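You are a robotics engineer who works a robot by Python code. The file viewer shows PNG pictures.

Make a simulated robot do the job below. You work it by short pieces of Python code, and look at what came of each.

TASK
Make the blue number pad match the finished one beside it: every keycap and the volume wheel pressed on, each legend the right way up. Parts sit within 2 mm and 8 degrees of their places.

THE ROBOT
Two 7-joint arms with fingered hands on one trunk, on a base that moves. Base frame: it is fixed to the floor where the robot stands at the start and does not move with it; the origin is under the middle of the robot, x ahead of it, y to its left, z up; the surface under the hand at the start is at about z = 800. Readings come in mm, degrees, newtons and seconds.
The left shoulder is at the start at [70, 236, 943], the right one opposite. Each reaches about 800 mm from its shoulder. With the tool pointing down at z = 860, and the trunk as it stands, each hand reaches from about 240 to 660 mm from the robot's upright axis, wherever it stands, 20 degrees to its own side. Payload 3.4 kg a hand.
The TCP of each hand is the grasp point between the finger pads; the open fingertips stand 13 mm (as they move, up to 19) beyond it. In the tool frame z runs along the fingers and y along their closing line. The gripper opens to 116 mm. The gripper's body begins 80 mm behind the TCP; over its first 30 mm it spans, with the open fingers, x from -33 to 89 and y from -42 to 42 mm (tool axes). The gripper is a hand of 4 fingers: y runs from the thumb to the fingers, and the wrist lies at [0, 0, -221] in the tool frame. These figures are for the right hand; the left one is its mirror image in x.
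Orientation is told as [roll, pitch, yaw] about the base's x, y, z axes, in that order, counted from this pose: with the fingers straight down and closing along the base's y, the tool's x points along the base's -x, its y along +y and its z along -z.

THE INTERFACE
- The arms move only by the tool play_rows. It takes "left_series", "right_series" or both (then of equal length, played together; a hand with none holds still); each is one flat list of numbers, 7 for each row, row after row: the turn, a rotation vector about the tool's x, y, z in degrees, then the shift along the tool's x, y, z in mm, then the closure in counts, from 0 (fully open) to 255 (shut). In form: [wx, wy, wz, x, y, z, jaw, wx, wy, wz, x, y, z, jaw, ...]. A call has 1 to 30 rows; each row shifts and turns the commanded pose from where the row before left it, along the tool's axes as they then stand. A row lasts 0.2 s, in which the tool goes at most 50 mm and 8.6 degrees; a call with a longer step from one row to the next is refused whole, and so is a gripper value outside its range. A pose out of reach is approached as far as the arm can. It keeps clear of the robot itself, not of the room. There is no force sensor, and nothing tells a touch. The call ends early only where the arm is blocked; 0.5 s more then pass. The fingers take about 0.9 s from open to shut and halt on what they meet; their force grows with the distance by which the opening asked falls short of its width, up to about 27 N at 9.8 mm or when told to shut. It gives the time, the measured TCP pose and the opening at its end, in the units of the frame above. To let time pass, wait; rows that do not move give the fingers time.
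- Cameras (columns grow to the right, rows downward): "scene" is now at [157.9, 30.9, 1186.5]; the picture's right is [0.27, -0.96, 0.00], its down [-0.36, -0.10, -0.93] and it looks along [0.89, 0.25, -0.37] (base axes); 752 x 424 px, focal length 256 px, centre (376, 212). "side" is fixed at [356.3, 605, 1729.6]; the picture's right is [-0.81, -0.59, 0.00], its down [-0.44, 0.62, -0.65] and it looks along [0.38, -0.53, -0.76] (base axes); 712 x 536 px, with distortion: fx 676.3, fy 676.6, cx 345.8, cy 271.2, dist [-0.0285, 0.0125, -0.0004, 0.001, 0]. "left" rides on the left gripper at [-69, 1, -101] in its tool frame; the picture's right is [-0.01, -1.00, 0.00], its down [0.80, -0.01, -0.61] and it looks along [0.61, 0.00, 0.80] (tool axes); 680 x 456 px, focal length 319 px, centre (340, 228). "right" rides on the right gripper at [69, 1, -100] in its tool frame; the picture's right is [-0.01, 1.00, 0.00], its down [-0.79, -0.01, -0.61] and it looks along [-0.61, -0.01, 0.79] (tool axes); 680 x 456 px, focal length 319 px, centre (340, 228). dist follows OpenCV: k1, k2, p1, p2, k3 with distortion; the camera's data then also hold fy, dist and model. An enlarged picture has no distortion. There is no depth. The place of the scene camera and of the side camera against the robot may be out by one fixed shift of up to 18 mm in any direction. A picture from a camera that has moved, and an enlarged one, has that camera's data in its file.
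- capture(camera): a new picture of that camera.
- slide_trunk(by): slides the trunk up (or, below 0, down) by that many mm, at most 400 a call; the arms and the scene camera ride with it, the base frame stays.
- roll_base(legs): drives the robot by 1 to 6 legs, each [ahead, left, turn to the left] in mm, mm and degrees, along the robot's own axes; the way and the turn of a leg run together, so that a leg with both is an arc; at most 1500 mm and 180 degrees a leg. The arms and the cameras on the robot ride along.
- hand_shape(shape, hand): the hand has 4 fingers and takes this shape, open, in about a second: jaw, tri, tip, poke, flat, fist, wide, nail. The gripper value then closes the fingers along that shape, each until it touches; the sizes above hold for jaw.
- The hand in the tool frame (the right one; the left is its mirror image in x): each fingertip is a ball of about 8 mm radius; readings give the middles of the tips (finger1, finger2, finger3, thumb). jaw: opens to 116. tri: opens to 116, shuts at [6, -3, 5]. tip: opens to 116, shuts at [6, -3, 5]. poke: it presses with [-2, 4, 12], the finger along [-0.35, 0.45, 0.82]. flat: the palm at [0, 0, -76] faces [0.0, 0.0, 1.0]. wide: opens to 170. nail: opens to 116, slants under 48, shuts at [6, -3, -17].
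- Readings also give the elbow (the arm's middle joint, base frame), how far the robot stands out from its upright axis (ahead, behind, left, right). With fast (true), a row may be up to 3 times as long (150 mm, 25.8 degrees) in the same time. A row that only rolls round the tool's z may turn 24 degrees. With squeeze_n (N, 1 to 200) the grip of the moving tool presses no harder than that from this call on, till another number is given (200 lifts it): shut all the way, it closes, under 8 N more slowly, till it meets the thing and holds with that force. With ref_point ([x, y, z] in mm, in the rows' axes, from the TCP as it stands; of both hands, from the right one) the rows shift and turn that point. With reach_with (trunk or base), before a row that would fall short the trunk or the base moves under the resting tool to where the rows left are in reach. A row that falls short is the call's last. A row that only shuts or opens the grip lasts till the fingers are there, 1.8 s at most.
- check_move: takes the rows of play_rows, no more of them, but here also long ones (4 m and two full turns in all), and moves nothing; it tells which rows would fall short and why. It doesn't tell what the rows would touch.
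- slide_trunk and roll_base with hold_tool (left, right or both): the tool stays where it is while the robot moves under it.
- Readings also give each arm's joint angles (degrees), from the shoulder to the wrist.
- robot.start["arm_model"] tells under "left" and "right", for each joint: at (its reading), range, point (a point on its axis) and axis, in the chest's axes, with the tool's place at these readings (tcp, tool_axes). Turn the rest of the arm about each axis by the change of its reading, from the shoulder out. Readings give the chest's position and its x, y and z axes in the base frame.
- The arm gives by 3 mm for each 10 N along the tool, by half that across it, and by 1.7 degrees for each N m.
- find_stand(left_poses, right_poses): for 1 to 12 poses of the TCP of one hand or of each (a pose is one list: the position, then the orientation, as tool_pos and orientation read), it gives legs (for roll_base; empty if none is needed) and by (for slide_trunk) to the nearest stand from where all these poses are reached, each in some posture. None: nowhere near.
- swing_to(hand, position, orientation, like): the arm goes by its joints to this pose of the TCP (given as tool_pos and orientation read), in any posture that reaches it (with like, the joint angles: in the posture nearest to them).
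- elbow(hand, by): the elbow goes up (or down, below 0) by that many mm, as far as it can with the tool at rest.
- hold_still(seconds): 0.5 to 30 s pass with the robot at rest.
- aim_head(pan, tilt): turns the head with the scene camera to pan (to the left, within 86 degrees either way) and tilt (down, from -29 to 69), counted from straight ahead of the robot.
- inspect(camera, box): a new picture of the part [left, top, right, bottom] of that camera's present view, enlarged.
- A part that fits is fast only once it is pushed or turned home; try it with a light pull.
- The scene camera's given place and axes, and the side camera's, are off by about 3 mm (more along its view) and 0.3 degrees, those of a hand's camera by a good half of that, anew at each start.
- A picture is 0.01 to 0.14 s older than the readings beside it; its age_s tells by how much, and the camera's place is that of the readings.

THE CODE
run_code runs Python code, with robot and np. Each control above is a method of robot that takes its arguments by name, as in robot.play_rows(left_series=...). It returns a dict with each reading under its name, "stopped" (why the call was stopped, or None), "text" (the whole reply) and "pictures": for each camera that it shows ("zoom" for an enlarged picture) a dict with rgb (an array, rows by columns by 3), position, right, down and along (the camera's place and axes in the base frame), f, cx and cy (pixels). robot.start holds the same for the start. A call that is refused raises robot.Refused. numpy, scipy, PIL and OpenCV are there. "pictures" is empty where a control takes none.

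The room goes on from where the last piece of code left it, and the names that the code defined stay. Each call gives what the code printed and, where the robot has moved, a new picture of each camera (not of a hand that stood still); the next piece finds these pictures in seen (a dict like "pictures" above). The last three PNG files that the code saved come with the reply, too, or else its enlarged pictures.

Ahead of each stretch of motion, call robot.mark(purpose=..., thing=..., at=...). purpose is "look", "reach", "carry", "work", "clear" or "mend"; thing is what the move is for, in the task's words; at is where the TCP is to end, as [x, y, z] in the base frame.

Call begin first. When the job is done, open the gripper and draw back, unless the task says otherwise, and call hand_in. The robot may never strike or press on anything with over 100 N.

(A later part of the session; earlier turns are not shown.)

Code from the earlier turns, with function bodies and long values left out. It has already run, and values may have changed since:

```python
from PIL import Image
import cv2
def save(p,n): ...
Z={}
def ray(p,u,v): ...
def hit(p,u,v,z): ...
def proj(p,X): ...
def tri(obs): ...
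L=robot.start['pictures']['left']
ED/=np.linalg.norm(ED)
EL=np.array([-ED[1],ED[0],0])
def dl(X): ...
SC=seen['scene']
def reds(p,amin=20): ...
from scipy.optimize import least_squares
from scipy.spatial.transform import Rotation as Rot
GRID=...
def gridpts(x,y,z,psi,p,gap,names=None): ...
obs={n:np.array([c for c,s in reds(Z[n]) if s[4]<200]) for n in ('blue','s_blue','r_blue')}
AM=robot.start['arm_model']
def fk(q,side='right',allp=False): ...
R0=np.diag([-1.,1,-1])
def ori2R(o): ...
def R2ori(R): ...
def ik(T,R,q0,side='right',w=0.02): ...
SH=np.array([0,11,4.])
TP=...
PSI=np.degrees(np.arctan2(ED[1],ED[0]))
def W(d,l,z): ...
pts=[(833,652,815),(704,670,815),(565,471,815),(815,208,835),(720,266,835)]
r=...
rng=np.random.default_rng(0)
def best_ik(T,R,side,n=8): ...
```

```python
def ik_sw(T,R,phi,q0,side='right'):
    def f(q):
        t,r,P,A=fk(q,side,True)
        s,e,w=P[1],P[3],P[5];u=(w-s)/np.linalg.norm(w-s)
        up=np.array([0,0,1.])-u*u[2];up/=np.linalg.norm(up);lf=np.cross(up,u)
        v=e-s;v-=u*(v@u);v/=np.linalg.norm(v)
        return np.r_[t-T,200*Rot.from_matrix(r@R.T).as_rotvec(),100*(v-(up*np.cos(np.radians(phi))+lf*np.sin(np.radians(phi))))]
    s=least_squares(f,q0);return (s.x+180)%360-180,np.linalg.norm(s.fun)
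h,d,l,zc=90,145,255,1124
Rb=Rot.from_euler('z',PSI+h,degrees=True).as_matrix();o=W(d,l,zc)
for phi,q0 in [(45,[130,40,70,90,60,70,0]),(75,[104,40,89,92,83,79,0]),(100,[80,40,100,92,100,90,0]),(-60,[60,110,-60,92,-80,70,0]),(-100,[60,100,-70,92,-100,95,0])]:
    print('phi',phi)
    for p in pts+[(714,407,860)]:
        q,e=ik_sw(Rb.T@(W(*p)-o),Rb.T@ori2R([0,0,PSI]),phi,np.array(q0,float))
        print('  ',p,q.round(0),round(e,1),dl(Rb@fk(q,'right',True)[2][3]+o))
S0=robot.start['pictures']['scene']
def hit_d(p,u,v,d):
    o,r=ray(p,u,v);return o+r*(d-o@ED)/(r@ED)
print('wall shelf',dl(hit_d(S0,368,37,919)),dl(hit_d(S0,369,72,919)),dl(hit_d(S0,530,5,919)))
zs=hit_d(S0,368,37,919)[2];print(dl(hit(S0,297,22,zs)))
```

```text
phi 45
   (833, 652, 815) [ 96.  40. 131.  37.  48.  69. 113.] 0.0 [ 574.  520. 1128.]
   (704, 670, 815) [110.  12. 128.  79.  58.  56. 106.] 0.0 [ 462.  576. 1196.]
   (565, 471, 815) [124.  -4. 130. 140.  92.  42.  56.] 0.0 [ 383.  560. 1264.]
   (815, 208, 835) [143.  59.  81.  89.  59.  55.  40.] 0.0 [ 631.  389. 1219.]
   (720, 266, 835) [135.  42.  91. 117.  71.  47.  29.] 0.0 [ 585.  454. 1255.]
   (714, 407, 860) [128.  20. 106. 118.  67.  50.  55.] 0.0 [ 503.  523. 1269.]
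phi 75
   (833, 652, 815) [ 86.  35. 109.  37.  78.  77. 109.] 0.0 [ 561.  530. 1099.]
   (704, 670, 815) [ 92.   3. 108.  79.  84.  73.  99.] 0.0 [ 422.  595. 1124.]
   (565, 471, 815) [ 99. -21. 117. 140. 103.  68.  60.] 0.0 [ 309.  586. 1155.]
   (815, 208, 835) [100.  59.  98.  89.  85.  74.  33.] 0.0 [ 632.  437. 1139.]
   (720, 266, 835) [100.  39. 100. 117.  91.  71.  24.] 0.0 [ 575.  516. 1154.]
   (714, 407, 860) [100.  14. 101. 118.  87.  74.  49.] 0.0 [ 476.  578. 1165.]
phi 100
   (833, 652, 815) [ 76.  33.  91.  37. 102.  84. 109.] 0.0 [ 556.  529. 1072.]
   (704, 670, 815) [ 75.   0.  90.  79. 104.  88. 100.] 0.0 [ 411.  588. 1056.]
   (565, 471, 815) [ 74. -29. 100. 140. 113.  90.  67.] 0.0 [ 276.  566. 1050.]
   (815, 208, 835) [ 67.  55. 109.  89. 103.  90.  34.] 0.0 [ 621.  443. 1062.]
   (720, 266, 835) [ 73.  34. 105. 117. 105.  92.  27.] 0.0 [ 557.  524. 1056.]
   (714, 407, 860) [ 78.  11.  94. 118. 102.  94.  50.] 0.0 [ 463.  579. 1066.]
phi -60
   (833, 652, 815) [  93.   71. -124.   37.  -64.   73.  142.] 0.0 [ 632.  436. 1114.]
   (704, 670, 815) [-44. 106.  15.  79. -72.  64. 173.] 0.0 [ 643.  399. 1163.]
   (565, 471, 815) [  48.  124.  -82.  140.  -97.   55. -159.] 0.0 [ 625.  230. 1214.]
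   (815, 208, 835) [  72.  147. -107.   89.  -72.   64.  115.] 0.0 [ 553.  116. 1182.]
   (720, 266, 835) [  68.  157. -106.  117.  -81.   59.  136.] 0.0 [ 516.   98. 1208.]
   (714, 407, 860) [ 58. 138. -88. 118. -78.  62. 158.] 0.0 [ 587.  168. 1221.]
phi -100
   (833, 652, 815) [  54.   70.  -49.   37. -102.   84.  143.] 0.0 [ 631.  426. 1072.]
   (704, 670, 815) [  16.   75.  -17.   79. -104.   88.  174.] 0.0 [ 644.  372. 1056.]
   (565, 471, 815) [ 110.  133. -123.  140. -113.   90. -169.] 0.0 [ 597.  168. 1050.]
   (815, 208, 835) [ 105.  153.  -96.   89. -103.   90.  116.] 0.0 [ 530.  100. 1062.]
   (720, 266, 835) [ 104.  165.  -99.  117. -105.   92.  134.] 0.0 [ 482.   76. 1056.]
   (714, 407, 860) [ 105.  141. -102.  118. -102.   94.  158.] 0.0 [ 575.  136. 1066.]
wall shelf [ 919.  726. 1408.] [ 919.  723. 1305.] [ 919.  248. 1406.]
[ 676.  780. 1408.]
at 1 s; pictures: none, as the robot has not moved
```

```python
for h,d,l,zc in [(-45,118,227,1110)]:
  Rb=Rot.from_euler('z',PSI+h,degrees=True).as_matrix();o=W(d,l,zc)
  for phi,q0 in [(45,[130,80,-100,90,-60,70,0]),(70,[104,80,-89,92,-83,79,0]),(100,[80,60,-70,92,-100,90,0])]:
    print('phi',phi)
    for p in [(794,649,815)]+pts[1:]+[(714,407,860)]:
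        q,e=ik_sw(Rb.T@(W(*p)-o),Rb.T@ori2R([0,0,PSI]),phi,np.array(q0,float),'left')
        print('  ',p,q.round(0),round(e,1),dl(Rb@fk(q,'left',True)[2][3]+o))
r=robot.inspect(camera='left',box=[150,0,550,268]); Z['lb']=r['pictures']['zoom']
p=Z['lb'];im=np.ascontiguousarray(p['rgb']).copy()
def rr(f,b,s,rad):
    P=[]
    for cx,cy,a0 in [(f-rad,s-rad,0),(-b+rad,s-rad,90),(-b+rad,-s+rad,180),(f-rad,-s+rad,270)]:
        for a in np.radians(np.linspace(a0,a0+90,12)): P.append((cx+rad*np.cos(a),cy+rad*np.sin(a)))
    return np.array(P)
for z,col in [(250,(0,255,0)),(60,(255,0,0))]:
    P=rr(230,230,225,120);P=np.c_[P+[-2,-3],np.full(len(P),z)]
    cv2.polylines(im,[proj(p,P).astype(np.int32)],True,col,1)
a=np.linspace(0,2*np.pi,50);c=W(3,655,0)
cv2.polylines(im,[proj(p,np.c_[c[0]+135*np.cos(a),c[1]+135*np.sin(a),np.full(50,275)]).astype(np.int32)],True,(0,255,255),1)
Image.fromarray(im).save('a.png')
```

```text
phi 45
   (794, 649, 815) [  27.  100.  -72.   43.  -49.   68. -108.] 0.0 [ 526.  540. 1131.]
   (704, 670, 815) [  50.  120.  -97.   73.  -55.   59. -103.] 0.0 [ 448.  585. 1179.]
   (565, 471, 815) [-138.   39.   91.  135.  -83.   43.  -53.] 0.0 [ 379.  575. 1255.]
   (815, 208, 835) [ 123.   51. -158.   70.  -53.   62.  -48.] 0.0 [ 595.  375. 1185.]
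   (720, 266, 835) [157.  57. 171. 105. -63.  52. -36.] 0.0 [ 555.  451. 1233.]
   (714, 407, 860) [-166.   55.  130.  108.  -61.   54.  -57.] 0.0 [ 488.  525. 1249.]
phi 70
   (794, 649, 815) [  87.  100. -109.   43.  -74.   76. -103.] 0.0 [ 512.  553. 1102.]
   (704, 670, 815) [  80.  122. -103.   73.  -78.   72.  -97.] 0.0 [ 420.  606. 1126.]
   (565, 471, 815) [  72.  143. -101.  135.  -95.   65.  -53.] 0.0 [ 329.  615. 1166.]
   (815, 208, 835) [ 105.   63. -124.   70.  -76.   74.  -42.] 0.0 [ 599.  409. 1134.]
   (720, 266, 835) [ 161.   78. -178.  105.  -83.   70.  -30.] 0.0 [ 554.  501. 1157.]
   (714, 407, 860) [ 52. 114. -69. 108. -80.  72. -50.] 0.0 [ 474.  573. 1171.]
phi 100
   (794, 649, 815) [ 135.  106. -127.   43. -102.   86. -103.] 0.0 [ 506.  553. 1062.]
   (704, 670, 815) [ 112.  127. -105.   73. -103.   89.  -97.] 0.0 [ 407.  603. 1051.]
   (565, 471, 815) [ 106.  151. -110.  135. -108.   91.  -58.] 0.0 [ 293.  608. 1039.]
   (815, 208, 835) [  64.   64.  -62.   70. -102.   90.  -41.] 0.0 [ 593.  417. 1061.]
   (720, 266, 835) [   1.   77.   -2.  104. -102.   92.  -31.] 0.0 [ 542.  513. 1050.]
   (714, 407, 860) [ 117.  114. -113.  108. -100.   95.  -50.] 0.0 [ 465.  581. 1060.]
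at 1 s; pictures: a.png
```

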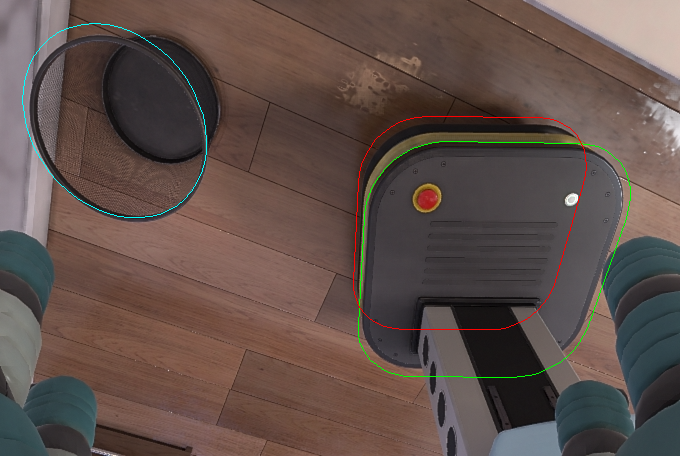

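```python
import time
tgt=W(130,240,0);hd=PSI-38
x,y,h0=-2.3,-2.9,-0.1
v=Rot.from_euler('z',-hd,degrees=True).apply(tgt-[x,y,0])
robot.mark(purpose='reach',thing='keycaps in the tray',at=[round(float(a),1) for a in tgt+Rot.from_euler('z',hd,degrees=True).apply([372,300,1063])])
r=robot.slide_trunk(by=150,hold_tool='left'); print(r['text'])
r=robot.roll_base(legs=[[0,0,float(hd-h0)],[float(v[0]),float(v[1]),0]]); print(r['text'])
r=robot.aim_head(pan=48,tilt=40); print(r['stopped'])
x,y,h=r['robot x, y, heading'];print(dl([x,y,0]),h-PSI)
```

```text
time_s: 4.3
left_tool_pos: [370.6, 297.4, 1062.5]
left_orientation: [-0.1, 0.0, -0.1]
left_finger_gap: 115.9
left_shape: jaw
left_fingertips: [[-18.9, 66.1, 5.0], [18.4, 65.2, 4.7], [18.2, -65.9, 5.7], [-19.5, -65.7, 5.4]]
left_joint angles: [165.9, 62.6, -139.9, 114.5, -55.5, 98.6, -49.8]
left_elbow: [128.8, 469.3, 1224.2]
right_tool_pos: [438.5, -125.7, 1262.5]
right_orientation: [0.0, 0.1, 0.1]
right_finger_gap: 115.7
right_shape: jaw
right_fingertips: [[18.6, 66.3, 4.5], [-19.5, 66.3, 4.5], [-19.4, -65.7, 5.3], [18.9, -66.3, 5.5]]
right_joint angles: [154.5, 7.9, -132.0, 49.3, 153.4, -115.6, -58.6]
right_elbow: [206.3, -253.1, 1330.3]
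trunk travel left (down, up): [-600.0, 340.0]
robot x, y, heading: [-2.3, -2.9, -0.1]
stands out: [489.0, 263.0, 547.0, 328.0]
chest position: [2.7, 1.0, 1091.1]
chest axes: [[1.0, 0.0, -0.0021], [0.0, 1.0, -0.001], [0.0021, 0.001, 1.0]]
head pan, tilt: [-5.0, 62.1]
time_s: 9.7
left_tool_pos: [654.2, 10.1, 1063.8]
left_orientation: [-0.1, 0.2, -59.5]
left_finger_gap: 115.9
left_shape: jaw
left_fingertips: [[-18.9, 66.1, 5.0], [18.4, 65.2, 4.7], [18.2, -65.9, 5.7], [-19.5, -65.7, 5.4]]
left_joint angles: [166.0, 62.5, -139.8, 114.4, -55.4, 98.7, -49.8]
left_elbow: [680.2, 309.6, 1221.7]
right_tool_pos: [324.2, -264.2, 1263.9]
right_orientation: [-0.1, 0.0, -59.5]
right_finger_gap: 115.7
right_shape: jaw
right_fingertips: [[18.6, 66.3, 4.5], [-19.5, 66.3, 4.5], [-19.4, -65.7, 5.3], [18.9, -66.3, 5.5]]
right_joint angles: [154.4, 7.8, -132.0, 49.1, 153.3, -115.7, -58.7]
right_elbow: [97.6, -126.9, 1328.6]
trunk travel left (down, up): [-598.0, 342.0]
robot x, y, heading: [213.4, 178.4, -59.7]
stands out: [489.0, 263.0, 547.0, 328.0]
chest position: [210.8, 177.3, 1090.9]
chest axes: [[0.508, -0.8614, -0.0022], [0.8614, 0.508, -0.0005], [0.0016, -0.0017, 1.0]]
head pan, tilt: [-5.0, 62.1]
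None
[132. 245.   0.] -37.909236329117114
at 11 s; pictures: scene, right, left, side
```

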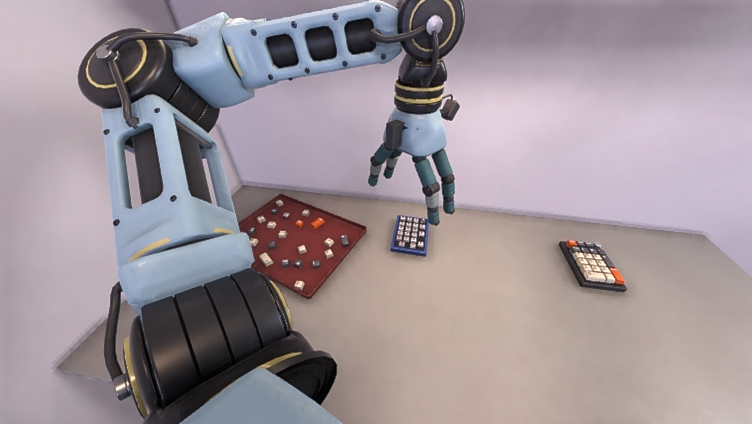

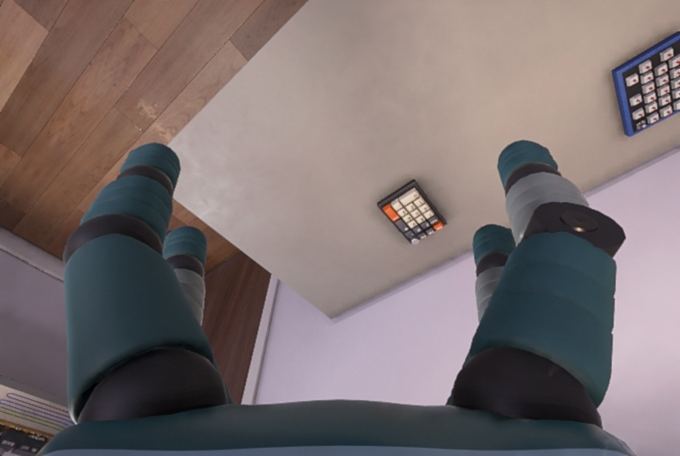

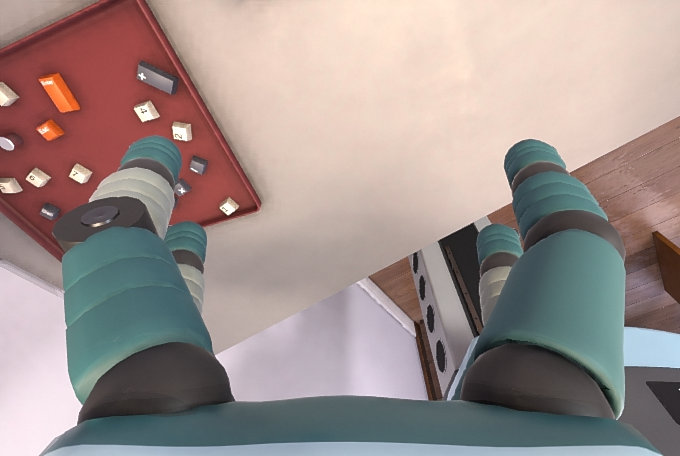

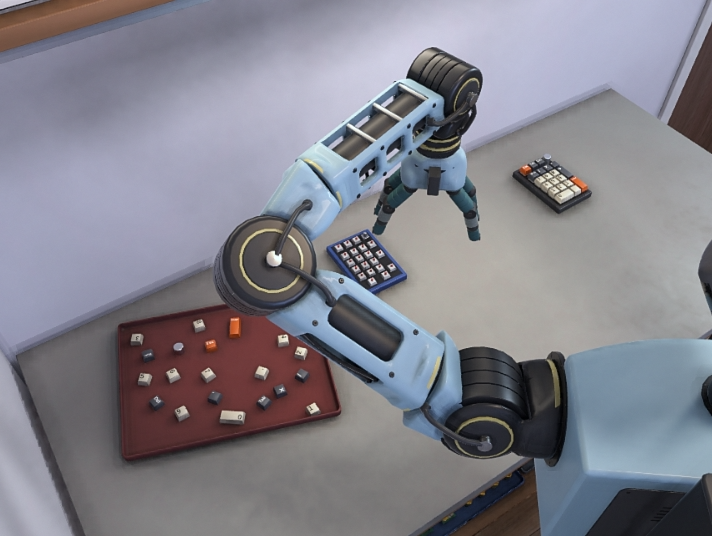

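```python
STATE=r
def zoom(cam,box,name=None,show=None):
    p=robot.inspect(camera=cam,box=[int(round(b)) for b in box])['pictures']['zoom']
    if name: Z[name]=p
    if show: save(p,show)
    return p
zoom('left',[105,55,225,150],'l_a','a.png')
zoom('left',[0,60,120,200],'l_b','b.png')
zoom('scene',[555,230,640,295],'s_fin2','c.png')
for k in ('l_a','l_b'): print({a:b for a,b in Z[k].items() if a!='rgb'})
```

```text
{'position': array([ 690.3,  -48.1, 1165.6]), 'right': array([-0.8562, -0.5165,  0.0032]), 'down': array([-0.4082,  0.6805,  0.6086]), 'along': array([-0.3165,  0.5198, -0.7935]), 'f': 1532.4, 'cx': 1180.0, 'cy': 830.4, 'age_s': 0.034}
{'position': array([ 690.3,  -48.1, 1165.6]), 'right': array([-0.8562, -0.5165,  0.0032]), 'down': array([-0.4082,  0.6805,  0.6086]), 'along': array([-0.3165,  0.5198, -0.7935]), 'f': 1039.9, 'cx': 1107.4, 'cy': 547.2, 'age_s': 0.034}
at 11 s; pictures: a.png, b.png, c.png
```

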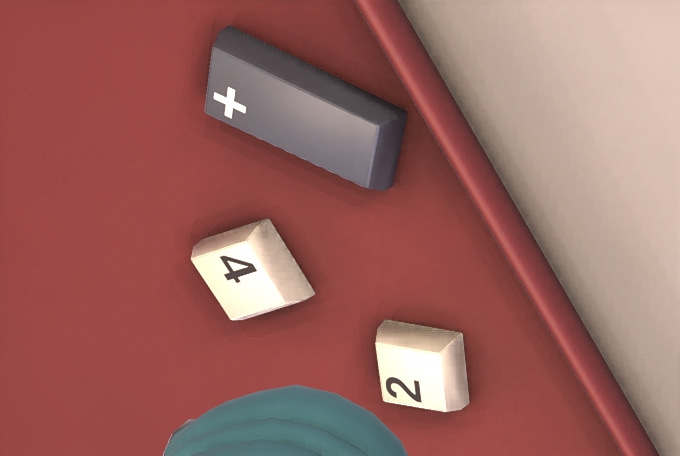

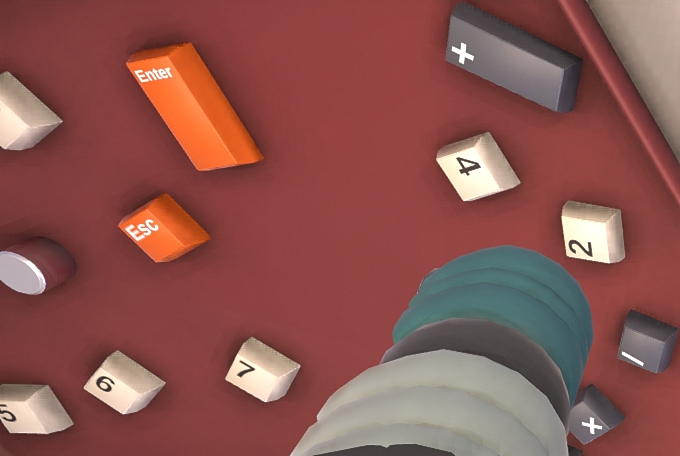

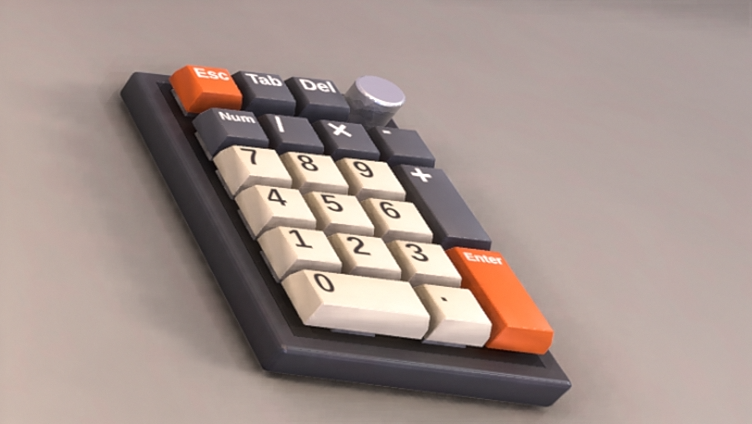

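```python
from scipy.spatial import ConvexHull
from scipy.ndimage import map_coordinates, gaussian_filter
U=19.05
SIZE={n:(1,1) for n in GRID};SIZE.update({'+':(1,2),'Enter':(1,2),'0':(2,1)})
CAP=dict(b=18.0,tw=13.0,td=13.5,h=9.5,rb=1.0,rt=1.0,oy=0.)
def ring(w,d,r,z,oy=0,n=4):
    P=[]
    for sx,sy,a0 in [(1,1,0),(-1,1,90),(-1,-1,180),(1,-1,270)]:
        for a in np.radians(np.linspace(a0,a0+90,n)): P.append((sx*(w/2-r)+r*np.cos(a),oy+sy*(d/2-r)+r*np.sin(a),z))
    return np.array(P)
WH=dict(r=8.5,h=14.)
def capverts(n,C=None):
    # cap frame: x to the right, y up (legend), z up, origin at the base centre
    if n=='wheel':
        a=np.linspace(0,2*np.pi,32,endpoint=False);c=np.c_[np.cos(a),np.sin(a)]*WH['r']
        return np.r_[np.c_[c,np.zeros(32)],np.c_[c,np.full(32,WH['h'])]]
    C=C or CAP;ex,ey=(SIZE[n][0]-1)*U,(SIZE[n][1]-1)*U
    return np.r_[ring(C['b']+ex,C['b']+ey,C['rb'],0),ring(C['tw']+ex,C['td']+ey,C['rt'],C['h'],C['oy'])]
def capR(yaw): # yaw = heading of the legend's up direction
    return Rot.from_euler('z',yaw-90,degrees=True).as_matrix()
def softmask(p,n):
    a=gaussian_filter(np.asarray(p['rgb']).astype(float),(0.7,0.7,0));s=a.sum(2)+10
    if n in('Esc','Enter'): return (a[...,1]-a[...,2])/s*2
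    return -(a[...,0]-a[...,1])/s
def hull_samples(P2,step=4):
    H=ConvexHull(P2).vertices;out=[]
    for i,j in zip(H,np.roll(H,-1)):
        Ln=np.linalg.norm(P2[j]-P2[i]);k=int(Ln/step+0.6)
        for t in (np.arange(k)+.5)/max(k,1): 
            e=(P2[j]-P2[i])/Ln;out.append((i,j,t,e[1],-e[0]))
    return np.array(out)
def find_edges(M,pts,nrm,rng_,thr):
    s=np.arange(-rng_,rng_+.01,.5)
    X=pts[:,None,:]+nrm[:,None,:]*s[None,:,None]
    v=map_coordinates(M,[X[...,1],X[...,0]],order=1,mode='nearest')
    g=v[:,:-4]-v[:,4:];sc=s[2:-2];k=np.argmax(g,1);ar=np.arange(len(k));gm=g[ar,k]
    w=np.clip(g-0.6*gm[:,None],0,None)*(np.abs(sc[None]-sc[k][:,None])<3)
    d=(w*sc).sum(1)/(w.sum(1)+1e-9)
    ok=(gm>thr)&(pts[:,0]>3)&(pts[:,1]>3)&(pts[:,0]<M.shape[1]-4)&(pts[:,1]<M.shape[0]-4)
    return pts+nrm*d[:,None],ok
def fit_sil(views,vfun,x0,ranges=(12,6,4,3),thr=0.03,prior=None):
    # views: list of (picture, mask); vfun(x,k) -> 3D vertices for view k
    x=np.array(x0,float)
    for rg in ranges:
        D=[]
        for k,(p,M) in enumerate(views):
            P2=proj(p,vfun(x,k));hs=hull_samples(P2);i,j,t,nr=hs[:,0].astype(int),hs[:,1].astype(int),hs[:,2:3],hs[:,3:]
            E,ok=find_edges(M,P2[i]*(1-t)+P2[j]*t,nr,rg,thr);D.append((i[ok],j[ok],t[ok],nr[ok],E[ok]))
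        def f(y):
            o=[]
            for k,((p,M),(i,j,t,nr,E)) in enumerate(zip(views,D)):
                P2=proj(p,vfun(y,k));o.append(((P2[i]*(1-t)+P2[j]*t-E)*nr).sum(1))
            if prior: o.append(prior(y))
            return np.concatenate(o)
        s=least_squares(f,x,loss='soft_l1' if rg>6 else 'cauchy',f_scale=1.0);x=s.x
    return x,float(np.median(np.abs(s.fun))),len(s.fun)
def draw(p,V,im=None,col=(0,255,0)):
    im=np.ascontiguousarray(p['rgb']).copy() if im is None else im
    P=proj(p,V);k=len(P)//2
    for Q in (P[ConvexHull(P).vertices],P[k:]): cv2.polylines(im,[(Q*16).astype(np.int32)],True,col,1,cv2.LINE_AA,4)
    return im
def shifted(p,sh): q=dict(p);q['position']=np.array(p['position'])+sh;return q
# side views, 6x, of all keys
SV={}
def side_px(X):
    S=robot.start['pictures']['side'];return proj(S,np.asarray(X)-SH)
KP={}
for n,(u,v) in TP.items():
    X=hit(Z['tray'],u,v,808)+SH;c=side_px(X)
    SV[n]=shifted(zoom('side',[c[0]-59,c[1]-45,c[0]+59,c[1]+45]),SH);KP[n]=X
# rectified top views, base x up
def rect(p,X,half=16,res=5,yaw=0):
    g=(np.arange(2*half*res)-half*res+.5)/res;xx,yy=np.meshgrid(g,-g)
    P=np.stack([xx,yy,0*xx],-1).reshape(-1,3)@capR(yaw).T+X
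    uv=proj(p,P).reshape(len(g),len(g),2).astype(np.float32)
    return cv2.remap(np.asarray(p['rgb']).astype(np.uint8),uv[...,0],uv[...,1],cv2.INTER_CUBIC)
def sheet(ims,labels,cols=7,name='a.png'):
    h,w=ims[0].shape[:2];rows=(len(ims)+cols-1)//cols;S=np.zeros((rows*h,cols*w,3),np.uint8)
    for i,(im,l) in enumerate(zip(ims,labels)):
        im=np.ascontiguousarray(im).copy();cv2.putText(im,str(l),(3,14),0,.5,(0,255,255),1);S[i//cols*h:i//cols*h+h,i%cols*w:i%cols*w+w]=im
    Image.fromarray(S).save(name)
sheet([rect(SV[n],KP[n],20,4) for n in KP],list(KP))
```

```text
at 11 s; pictures: a.png
```

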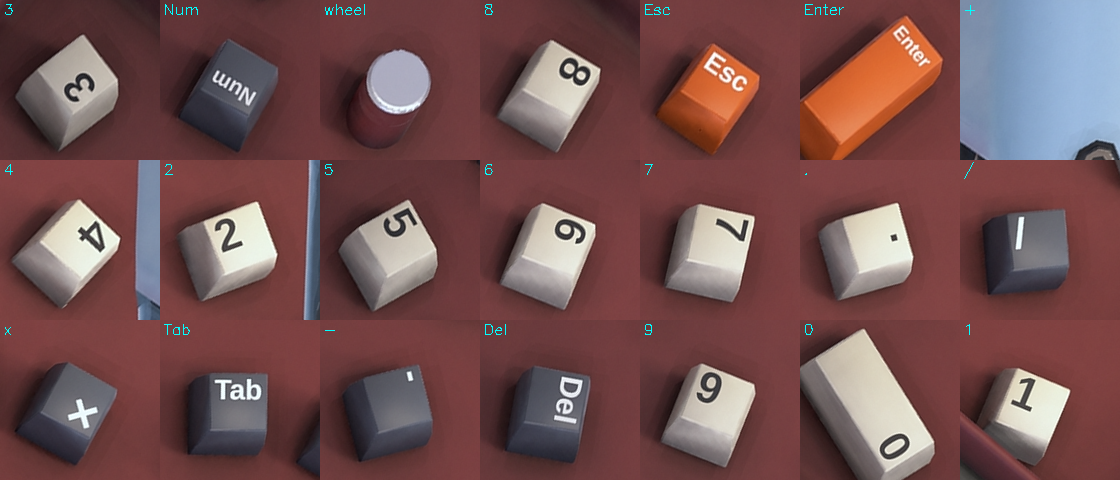

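```python
YAW0={'3':-140,'Num':153,'8':-120,'Esc':-32,'Enter':-48,'4':-130,'2':20,'5':-55,'6':-110,'7':-102,'.':-165,'/':5,'x':150,'Tab':0,'-':-75,'Del':-100,'9':-20,'0':120,'1':-25,'wheel':0}
a=hit(Z['tray'],537,114,808);b=hit(Z['tray'],572,128,808);YAW0['+']=np.degrees(np.arctan2(*(a-b)[1::-1]));print(YAW0['+'])
SV['+']=shifted(Z['tray'],SH);
ZT=803.
def posed(n,x,z=None,C=None): return capverts(n,C)@capR(x[2]).T+[x[0],x[1],ZT if z is None else z]
POSE={};ims=[]
for n in KP:
    if n=='wheel': continue
    p=SV[n];x,e,m=fit_sil([(p,softmask(p,n))],lambda y,k:posed(n,y),[*KP[n][:2],YAW0[n]]);POSE[n]=x
    print(n,x.round(1),round(e,2),m)
# shape
use=['3','8','5','6','7','.','9','4','2','0']
def shp(y): return dict(CAP,b=y[0],tw=y[1],td=y[2],h=y[3],oy=y[4],rb=y[5],rt=y[6])
x0=np.r_[[18,13,13.5,9.5,0,1,1],np.concatenate([POSE[n] for n in use])]
x,e,m=fit_sil([(SV[n],softmask(SV[n],n)) for n in use],lambda y,k:posed(use[k],y[7+3*k:10+3*k],C=shp(y)),x0,ranges=(5,4,3))
print(x[:7].round(2),e,m)
C1=shp(x)
for k,n in enumerate(use):
    p=SV[n];im=draw(p,posed(n,x[7+3*k:10+3*k],C=C1));c=proj(p,KP[n]).astype(int);ims.append(cv2.resize(im[c[1]-60:c[1]+80,c[0]-70:c[0]+70],None,fx=2,fy=2))
sheet(ims,use,4)
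```

```text
9.99558188607537
3 [1017.1  297.7 -143.1] 0.9 59
Num [978. 308. 150.] 0.66 67
8 [ 951.8  215.6 -120.8] 0.45 59
Esc [907.  233.8 -35.4] 0.86 65
Enter [899.9 182.6 -50.4] 0.34 90
+ [814.9 112.8   4. ] 0.29 42
4 [ 817.2  155.5 -133.2] 0.4 61
2 [778.4 158.   18.9] 0.94 64
5 [949.8 343.2 -63.7] 1.07 62
6 [ 917.5  311.1 -112.4] 0.6 64
7 [ 872.3  277.5 -101.1] 1.09 66
. [ 805.6  224.3 -165. ] 0.98 64
/ [750.4 189.5   2.7] 1.14 71
x [760.7 232.2 150.5] 0.57 72
Tab [768.2 262.5  -0.9] 1.16 73
- [835.6 301.2 -75.8] 0.97 75
Del [ 903.   361.4 -102.2] 1.16 74
9 [858.1 351.5 -22. ] 0.57 73
0 [790.3 310.8 122. ] 0.69 101
1 [698.5 228.2 -25. ] 1.22 63
[18.25 15.3  15.17  9.48  0.05 -0.45  0.15] 0.10877137315426176 682
at 11 s; pictures: a.png
```

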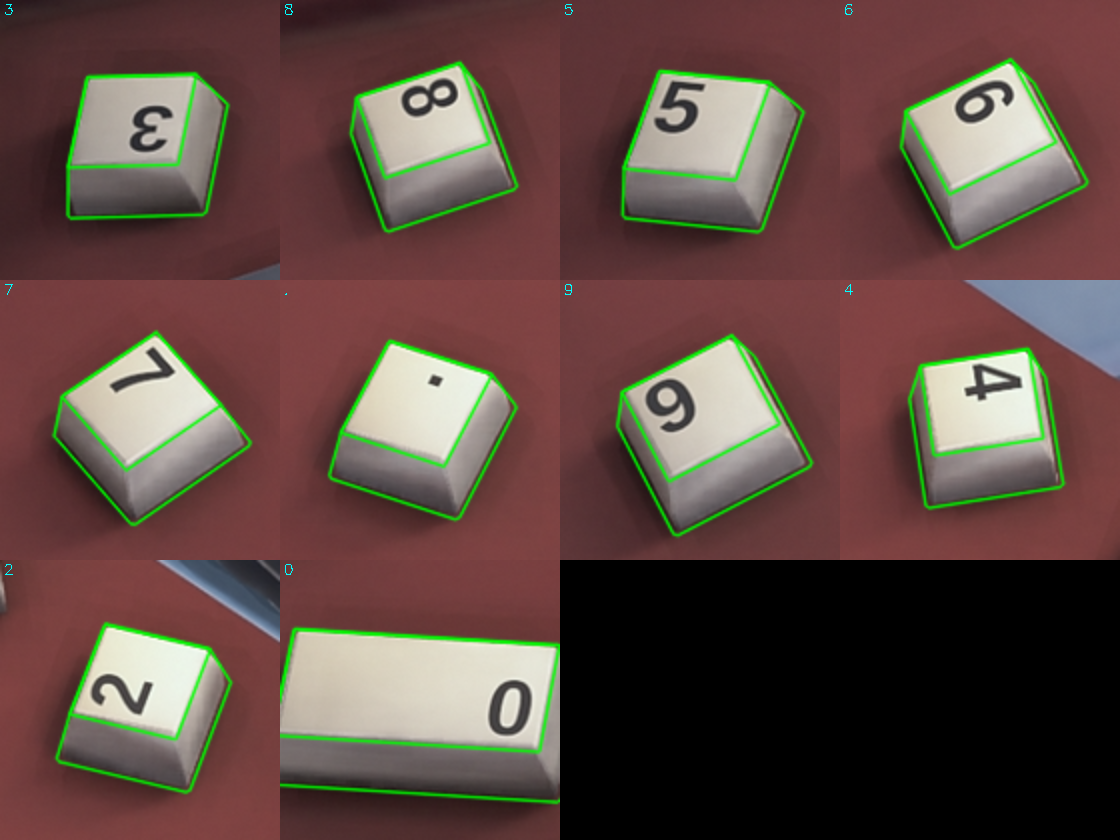

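```python
CAP=dict(b=18.1,tw=15.1,td=15.1,h=9.4,rb=0.2,rt=0.3,oy=0.)
for n in POSE:
    p=SV[n];x,e,m=fit_sil([(p,softmask(p,n))],lambda y,k:posed(n,y),POSE[n],ranges=(6,4,3));POSE[n]=x
    print(n,x.round(1),round(e,2),m)
def cur(r=None):
    r=r or STATE;return np.array(r['left_tool_pos'],float),ori2R(r['left_orientation'])
def rows_from(poses,jaws,start=None):
    p,R=start or cur();out=[]
    for (p2,R2),j in zip(poses,jaws):
        out+=list(np.degrees(Rot.from_matrix(R.T@R2).as_rotvec()))+list(R.T@(p2-p))+[float(j)];p,R=p2,R2
    return [float(a) for a in out]
def chk(p,yaw):
    p0,R=cur();y0=STATE['left_orientation'][2]
    k=max(1,int(abs(yaw-y0)/60)+1)
    poses=[(p0+(np.array(p)-p0)*t,ori2R([0,0,y0+(yaw-y0)*t])) for t in np.arange(1,k+1)/k]
    return robot.check_move(left_series=rows_from(poses,[0]*k))
print(chk([1017,298,812],127)['text'])
print(chk([1017,298,795],127)['text'])
print(chk([698,228,800],65)['text'])
print(chk([698,228,860],65)['text'])
print(robot.check_move(left_series=[0,0,20,30,0,0,0])['text'])
# order search: fewest keys with a neighbour on their grip axis
import itertools
cells={}
for n,(r_,c_) in list(GRID.items())+[('wheel',(0,3))]:
    w,h=SIZE.get(n,(1,1))
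    for i in range(h):
        for j in range(w): cells[(int(r_-(h-1)/2+i),int(c_-(w-1)/2+j))]=n
NB={n:{ax:{cells.get((r_+s*ax[0],c_+s*ax[1])) for (r_,c_),m in cells.items() if m==n for s in(1,-1)}-{None,n} for ax in[(0,1),(1,0)]} for n in set(cells.values())}
def peel(seeds):
    gone=set(seeds)|{'wheel'};ch=True
    while ch:
        ch=False
        for n in NB:
            if n not in gone and any(v<=gone for v in NB[n].values()): gone.add(n);ch=True
    return len(gone)==21
for k in (2,3,4):
    s=[c for c in itertools.combinations(GRID,k) if peel(c)];print(k,len(s),s[:40])
    if s: break
```

```text
3 [1016.5  297.1 -142.7] 0.33 64
Num [977.6 308.3 149.7] 0.17 65
8 [ 951.8  215.5 -120.8] 0.39 61
Esc [906.9 233.9 -35. ] 0.27 65
Enter [899.7 182.8 -50.4] 0.23 90
+ [814.5 113.3   3.4] 0.43 45
4 [ 817.2  155.4 -133.3] 0.32 63
2 [778.1 157.9  20.1] 0.24 66
5 [948.7 343.2 -60.9] 0.33 67
6 [ 917.6  311.1 -112.2] 0.43 67
7 [ 872.4  277.6 -102.3] 0.36 68
. [ 805.5  224.2 -164.5] 0.23 67
/ [749.9 190.    4.6] 0.4 67
x [760.3 232.5 151.4] 0.24 68
Tab [767.7 263.   -0.8] 0.36 70
- [835.3 301.4 -75.9] 0.35 68
Del [ 902.4  361.6 -100.1] 0.38 71
9 [857.9 351.6 -21.9] 0.31 71
0 [790.4 310.9 121.9] 0.23 108
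1 [698.  229.1 -22.5] 0.2 59
every row is in reach
left fingertips at the last pose, as now bent (base frame): [[951.0, 273.0, 808.0], [974.0, 243.0, 808.0], [1079.0, 322.0, 808.0], [1056.0, 353.0, 808.0]]
every row is in reach
left fingertips at the last pose, as now bent (base frame): [[951.0, 273.0, 791.0], [974.0, 243.0, 791.0], [1079.0, 322.0, 791.0], [1056.0, 353.0, 791.0]]
every row is in reach
left fingertips at the last pose, as now bent (base frame): [[645.0, 273.0, 796.0], [628.0, 238.0, 796.0], [748.0, 183.0, 796.0], [764.0, 217.0, 796.0]]
every row is in reach
left fingertips at the last pose, as now bent (base frame): [[644.0, 273.0, 856.0], [628.0, 238.0, 856.0], [748.0, 183.0, 856.0], [764.0, 217.0, 856.0]]
every row is in reach
left fingertips at the last pose, as now bent (base frame): [[705.0, 30.0, 1060.0], [698.0, 67.0, 1060.0], [569.0, 43.0, 1060.0], [576.0, 6.0, 1060.0]]
2 0 []
3 0 []
4 11 [('Tab', '8', '+', '2'), ('Num', 'x', '5', '3'), ('/', 'x', '5', '3'), ('/', '-', '5', '3'), ('/', '8', '+', '2'), ('/', '9', '4', '3'), ('/', '9', '5', '3'), ('/', '+', '5', '2'), ('/', '+', '5', '3'), ('/', '+', '5', '0'), ('/', '+', '5', '.')]
at 11 s; pictures: scene, side
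```

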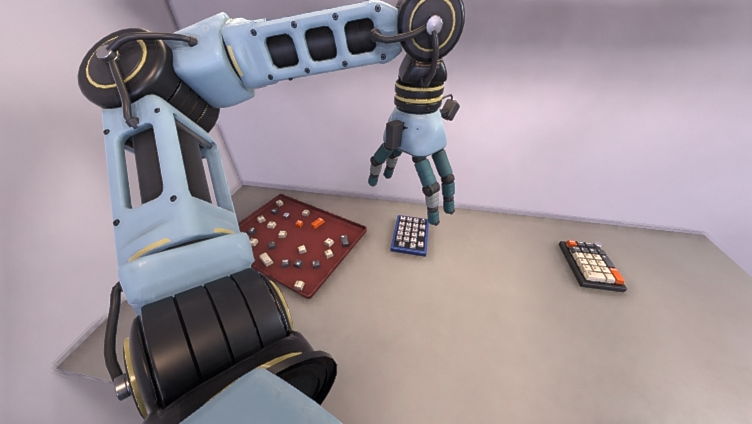

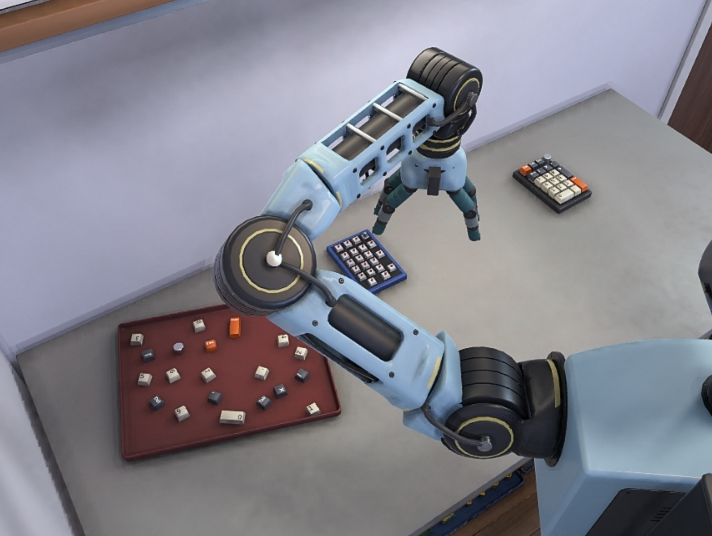

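```python
JAW=0.
LOG=[]
def brief(r):
    print('t',r['time_s'],'pos',r['left_tool_pos'],'ori',r['left_orientation'],'gap',r['left_finger_gap'],'stop',r['stopped'],'\n  tips',r['left_fingertips'],'q',r['left_joint angles'])
def play(rows,quiet=False,**k):
    global STATE,JAW
    r=robot.play_rows(left_series=rows,**k);STATE=r;JAW=rows[-1];LOG.append({a:b for a,b in r.items() if a!='pictures'})
    if not quiet or r['stopped']: brief(r)
    if r['stopped'] or 'short' in r['text']: print(r['text'])
    return r
def yaw_now():
    # unwrapped yaw, on the branch that the last wrist joint allows
    y=STATE['left_orientation'][2];g=STATE['left_joint angles'][6]+35
    return y+360*round((g-y)/360)
def sstep(t): t=np.clip(t,0,1);return t*t*(3-2*t)
def curve(p1,yaw1,jaw1,h0=0,h1=0,v=42,w=8.3,tilt=(0,0),ywin=(0,1),jwin=(0,1),start=None):
    # Bezier from the present pose: leaves upward by h0, arrives from h1 above
    p0,Ra=start or cur();y0=yaw_now();p1=np.array(p1,float);ez=np.array([0,0,1.])
    t=np.linspace(0,1,400)[:,None]
    c0=p0+ez*h0 if h0 else p0+(p1-p0)/3;c1=p1+ez*h1 if h1 else p1-(p1-p0)/3
    P=(1-t)**3*p0+3*(1-t)**2*t*c0+3*(1-t)*t**2*c1+t**3*p1;t=t[:,0]
    a=np.clip((t-ywin[0])/(ywin[1]-ywin[0]),0,1);Y=y0+(yaw1-y0)*a
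    J=JAW+(jaw1-JAW)*np.clip((t-jwin[0])/(jwin[1]-jwin[0]),0,1)
    c=np.r_[0,np.cumsum(np.maximum(np.linalg.norm(np.diff(P,axis=0),axis=1)/v,np.abs(np.diff(Y))/w))]+1e-9*np.arange(400)
    n=int(np.ceil(c[-1]+1.0));wts=np.ones(n)
    if n>=3: wts[0]=.6;wts[-1]=.4
    s=np.cumsum(wts)/wts.sum()*c[-1];tt=np.interp(s,c,t)
    e0=Rot.from_matrix(ori2R([0,0,y0]).T@Ra).as_rotvec();e1=np.radians([tilt[0],tilt[1],0])
    poses=[(np.array([np.interp(u,t,P[:,k]) for k in range(3)]),ori2R([0,0,np.interp(u,t,Y)])@Rot.from_rotvec(e0+(e1-e0)*u).as_matrix()) for u in tt]
    return poses,[np.interp(u,t,J) for u in tt]
def go(p1,yaw1,jaw1,quiet=False,kw={},**k):
    poses,j=curve(p1,yaw1,jaw1,**k);rows=rows_from(poses,j)
    for i in range(0,len(rows),210): r=play(rows[i:i+210],quiet,**kw)
    return r
def mark(purpose,thing,at): robot.mark(purpose=purpose,thing=thing,at=[round(float(a),1) for a in at])
mark('reach','keycap 4',[817,155,812])
r=robot.hand_shape(shape='nail',hand='left');STATE=r;brief(r)
r=go([817,155,865],-43.3,190,h1=60)
```

```text
t 12.2 pos [654.5, 10.4, 1063.8] ori [-0.1, 0.2, -59.5] gap 115.9 stop None 
  tips [[-18.9, 66.1, 5.0], [18.4, 65.2, 4.7], [18.2, -65.9, 5.7], [-19.5, -65.7, 5.4]] q [166.0, 62.5, -139.8, 114.5, -55.4, 98.7, -49.8]
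t 15.2 pos [815.7, 154.9, 865.1] ori [0.0, 0.0, -43.4] gap 29.0 stop None 
  tips [[-18.2, 23.5, -17.4], [18.2, 23.2, -17.2], [18.8, -23.0, -16.7], [-19.6, -22.7, -16.5]] q [121.9, 108.4, -115.1, 111.3, -97.0, 98.4, -69.3]
at 15 s; pictures: scene, left, side
```

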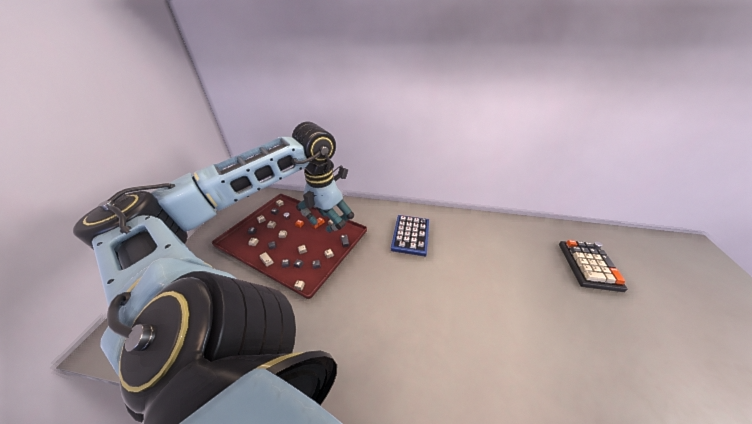

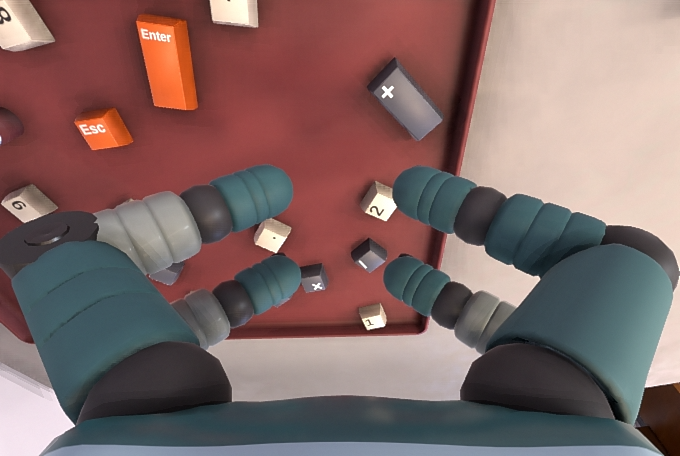

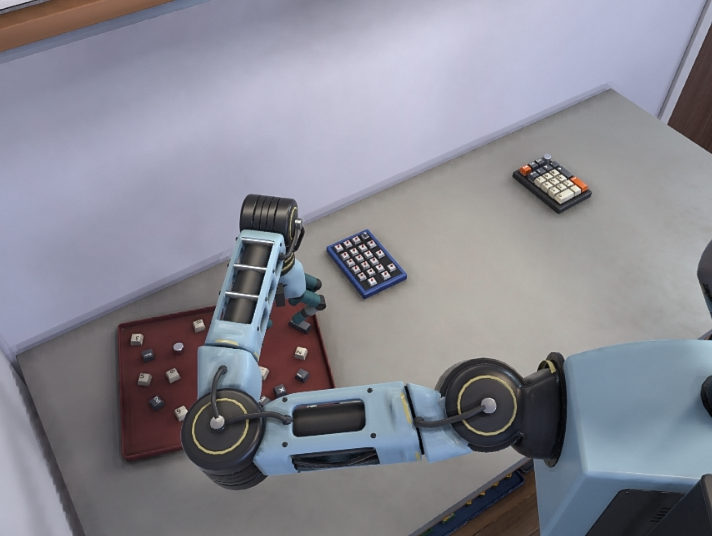

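```python
pl=seen['left'];print({a:b for a,b in pl.items() if a!='rgb'})
im=np.ascontiguousarray(pl['rgb']).copy()
for n in POSE:
    V=posed(n,POSE[n])
    if np.all((V-pl['position'])@pl['along']>10): draw(pl,V,im)
    print(n,proj(pl,V.mean(0)).round(0),end='; ')
Image.fromarray(im).save('a.png')
zoom('scene',[270,170,395,260],'s2','b.png')
zoom('side',[240,250,360,370],'s3','c.png')
print(hit(pl,234,5,812))
```

```text
{'position': array([867.4, 108.5, 967.8]), 'right': array([-0.6785, -0.7347,  0.0011]), 'down': array([-0.584 ,  0.5402,  0.6059]), 'along': array([-0.4456,  0.4105, -0.7956]), 'f': 319.3, 'cx': 340.0, 'cy': 228.0, 'age_s': 0.042}
3 [-214.   38.]; Num [-102.  121.]; 8 [15. 17.]; Esc [104. 124.]; Enter [169.  59.]; + [407.  95.]; 4 [339. 148.]; 2 [381. 197.]; 5 [-48. 198.]; 6 [ 29. 199.]; 7 [130. 214.]; . [272. 231.]; / [370. 251.]; x [314. 274.]; Tab [278. 289.]; - [166. 266.]; Del [ 29. 257.]; 9 [102. 283.]; 0 [214. 303.]; 1 [373. 313.]; [891.36347964 143.91565119 812.        ]
at 15 s; pictures: a.png, b.png, c.png
```

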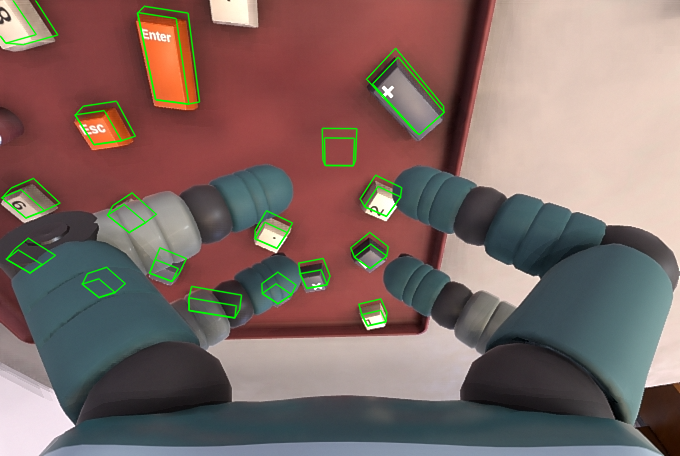

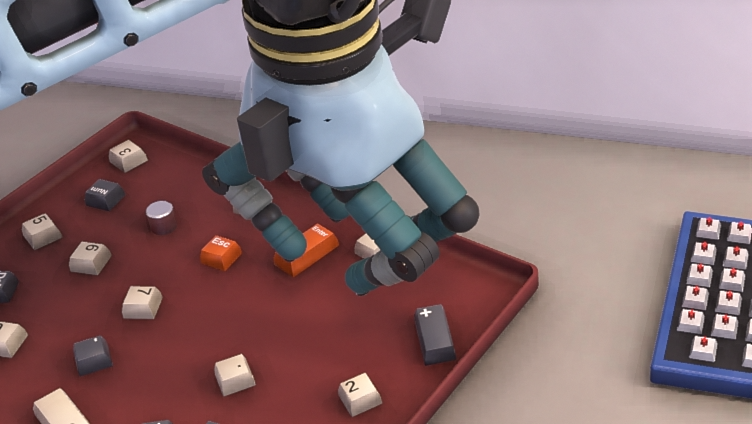

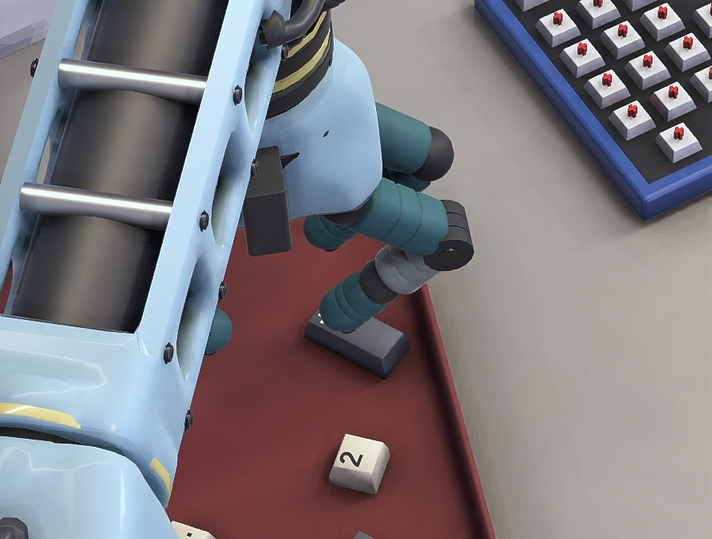

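```python
zoom('left',[240,140,440,310],'f1','a.png')
zoom('scene',[305,205,350,240],'f2','b.png')
zoom('left',[180,0,300,80],'f3','c.png')
for k in('f1','f2'): print({a:b for a,b in Z[k].items() if a!='rgb'})
p,R=cur()
for t in STATE['left_fingertips']: print(proj(Z['f1'],p+R@t).round(0),proj(Z['f2'],p+R@t-SH).round(0))
```

```text
{'position': array([867.4, 108.5, 967.8]), 'right': array([-0.6785, -0.7347,  0.0011]), 'down': array([-0.584 ,  0.5402,  0.6059]), 'along': array([-0.4456,  0.4105, -0.7956]), 'f': 856.4, 'cx': 340.0, 'cy': 236.0, 'age_s': 0.042}
{'position': array([ 334.8,  114.7, 1300.5]), 'right': array([-1.976e-01, -9.803e-01, -3.000e-04]), 'down': array([-0.6326,  0.1277, -0.7639]), 'along': array([ 0.7488, -0.1507, -0.6454]), 'f': 3099.8, 'cx': 963.5, 'cy': 84.8, 'age_s': 0.042}
[146. 140.] [325. 103.]
[181. 362.] [206. 204.]
[506. 364.] [381. 292.]
[546. 129.] [503. 181.]
at 15 s; pictures: a.png, b.png, c.png
```

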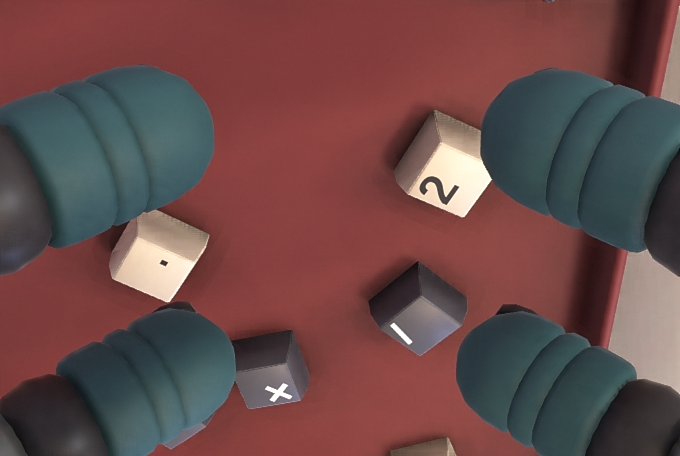

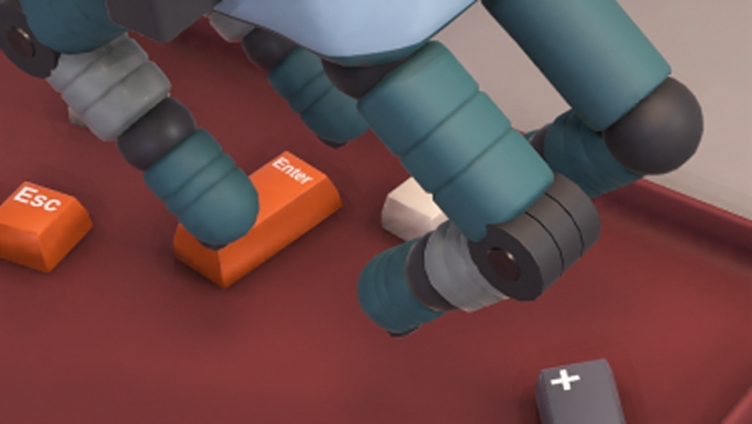

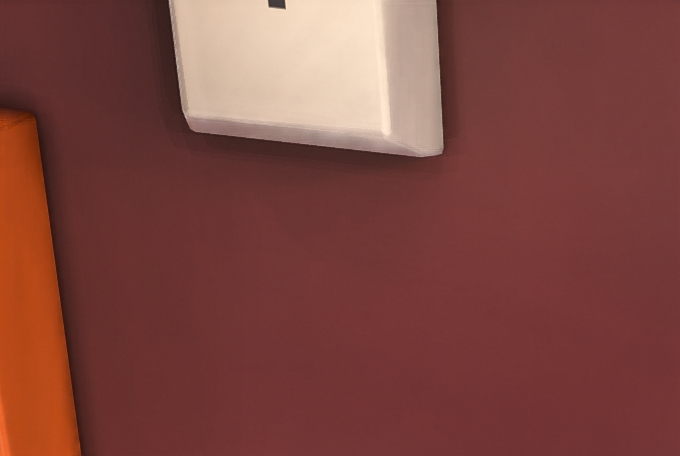

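```python
def up(p,box,k=3,name='a.png',grid=20):
    im=np.asarray(p['rgb'])[box[1]:box[3],box[0]:box[2]];im=cv2.resize(im,None,fx=k,fy=k,interpolation=cv2.INTER_CUBIC)
    Image.fromarray(im).save(name);return im
def lum(p): return np.log(gaussian_filter(np.asarray(p['rgb']).astype(float).mean(2),0.7)+5)
def boxv(x,y,z,psi,w,d,h,r=2.,bev=1.):
    return np.r_[ring(w-2*bev,d-2*bev,r,0),ring(w,d,r,bev),ring(w,d,r,h-bev),ring(w-2*bev,d-2*bev,r,h)]@capR(psi).T+[x,y,z]
pb=shifted(Z['blue'],SH);a=np.asarray(pb['rgb']).astype(float);Mb=gaussian_filter((a[...,2]-a[...,0])/(a.sum(2)+10),0.7)
x,e,m=fit_sil([(pb,Mb)],lambda y,k:boxv(y[0],y[1],800,y[2],y[3],y[4],y[5]),[803,-65,-23.2,90,132,13],ranges=(15,8,4,3));print('blue',x.round(2),e,m);BX=x
pf=shifted(Z['fin'],SH)
c=hit(pf,340,250,813)
x,e,m=fit_sil([(pf,-lum(pf))],lambda y,k:boxv(y[0],y[1],800,y[2],*BX[3:]),[619,-459,-19.5],ranges=(25,15,8,4,3),thr=0.15);print('fin',x.round(2),e,m,c);FX=x
def drawhull(p,V,im,col=(0,255,0)):
    P=proj(p,V);cv2.polylines(im,[(P[ConvexHull(P).vertices]*16).astype(np.int32)],True,col,1,cv2.LINE_AA,4)
# stem tops in the blue case frame
im=np.ascontiguousarray(pb['rgb']).copy();drawhull(pb,boxv(BX[0],BX[1],800,*BX[2:]),im)
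ob=obs['blue']
def gp(cx,cy,z,psi,names=None):
    u=np.array([np.cos(np.radians(psi)),np.sin(np.radians(psi))])
    return gridpts(cx-u[0]*1.85,cy-u[1]*1.85,z,np.radians(psi),U,3.7,names)
for z in (821,822,823,824,825,826): print(z,(proj(pb,gp(BX[0],BX[1],z,BX[2])).mean(0)-ob.mean(0)).round(1))
Image.fromarray(cv2.resize(im,None,fx=1.5,fy=1.5)).save('a.png')
im=np.ascontiguousarray(pf['rgb']).copy();drawhull(pf,boxv(FX[0],FX[1],800,FX[2],*BX[3:]),im)
for n in ('Esc','0','Enter','5','1'):
    g=gp(FX[0],FX[1],819,FX[2],[n])[0];draw(pf,capverts(n)@capR(FX[2]).T+g,im,(0,255,255))
Image.fromarray(cv2.resize(im,None,fx=1.5,fy=1.5)).save('b.png')
```

```text
blue [803.77 -66.41 -23.15  91.32 133.43  13.66] 0.05695253429982642 333
fin [ 618.31 -459.26  -20.63] 0.4122954905673155 207 [ 618.60339354 -463.37694924  813.        ]
821 [-0.6  3.7]
822 [-0.5  1.5]
823 [-0.5 -0.6]
824 [-0.4 -2.8]
825 [-0.3 -5. ]
826 [-0.3 -7.2]
at 15 s; pictures: a.png, b.png
```

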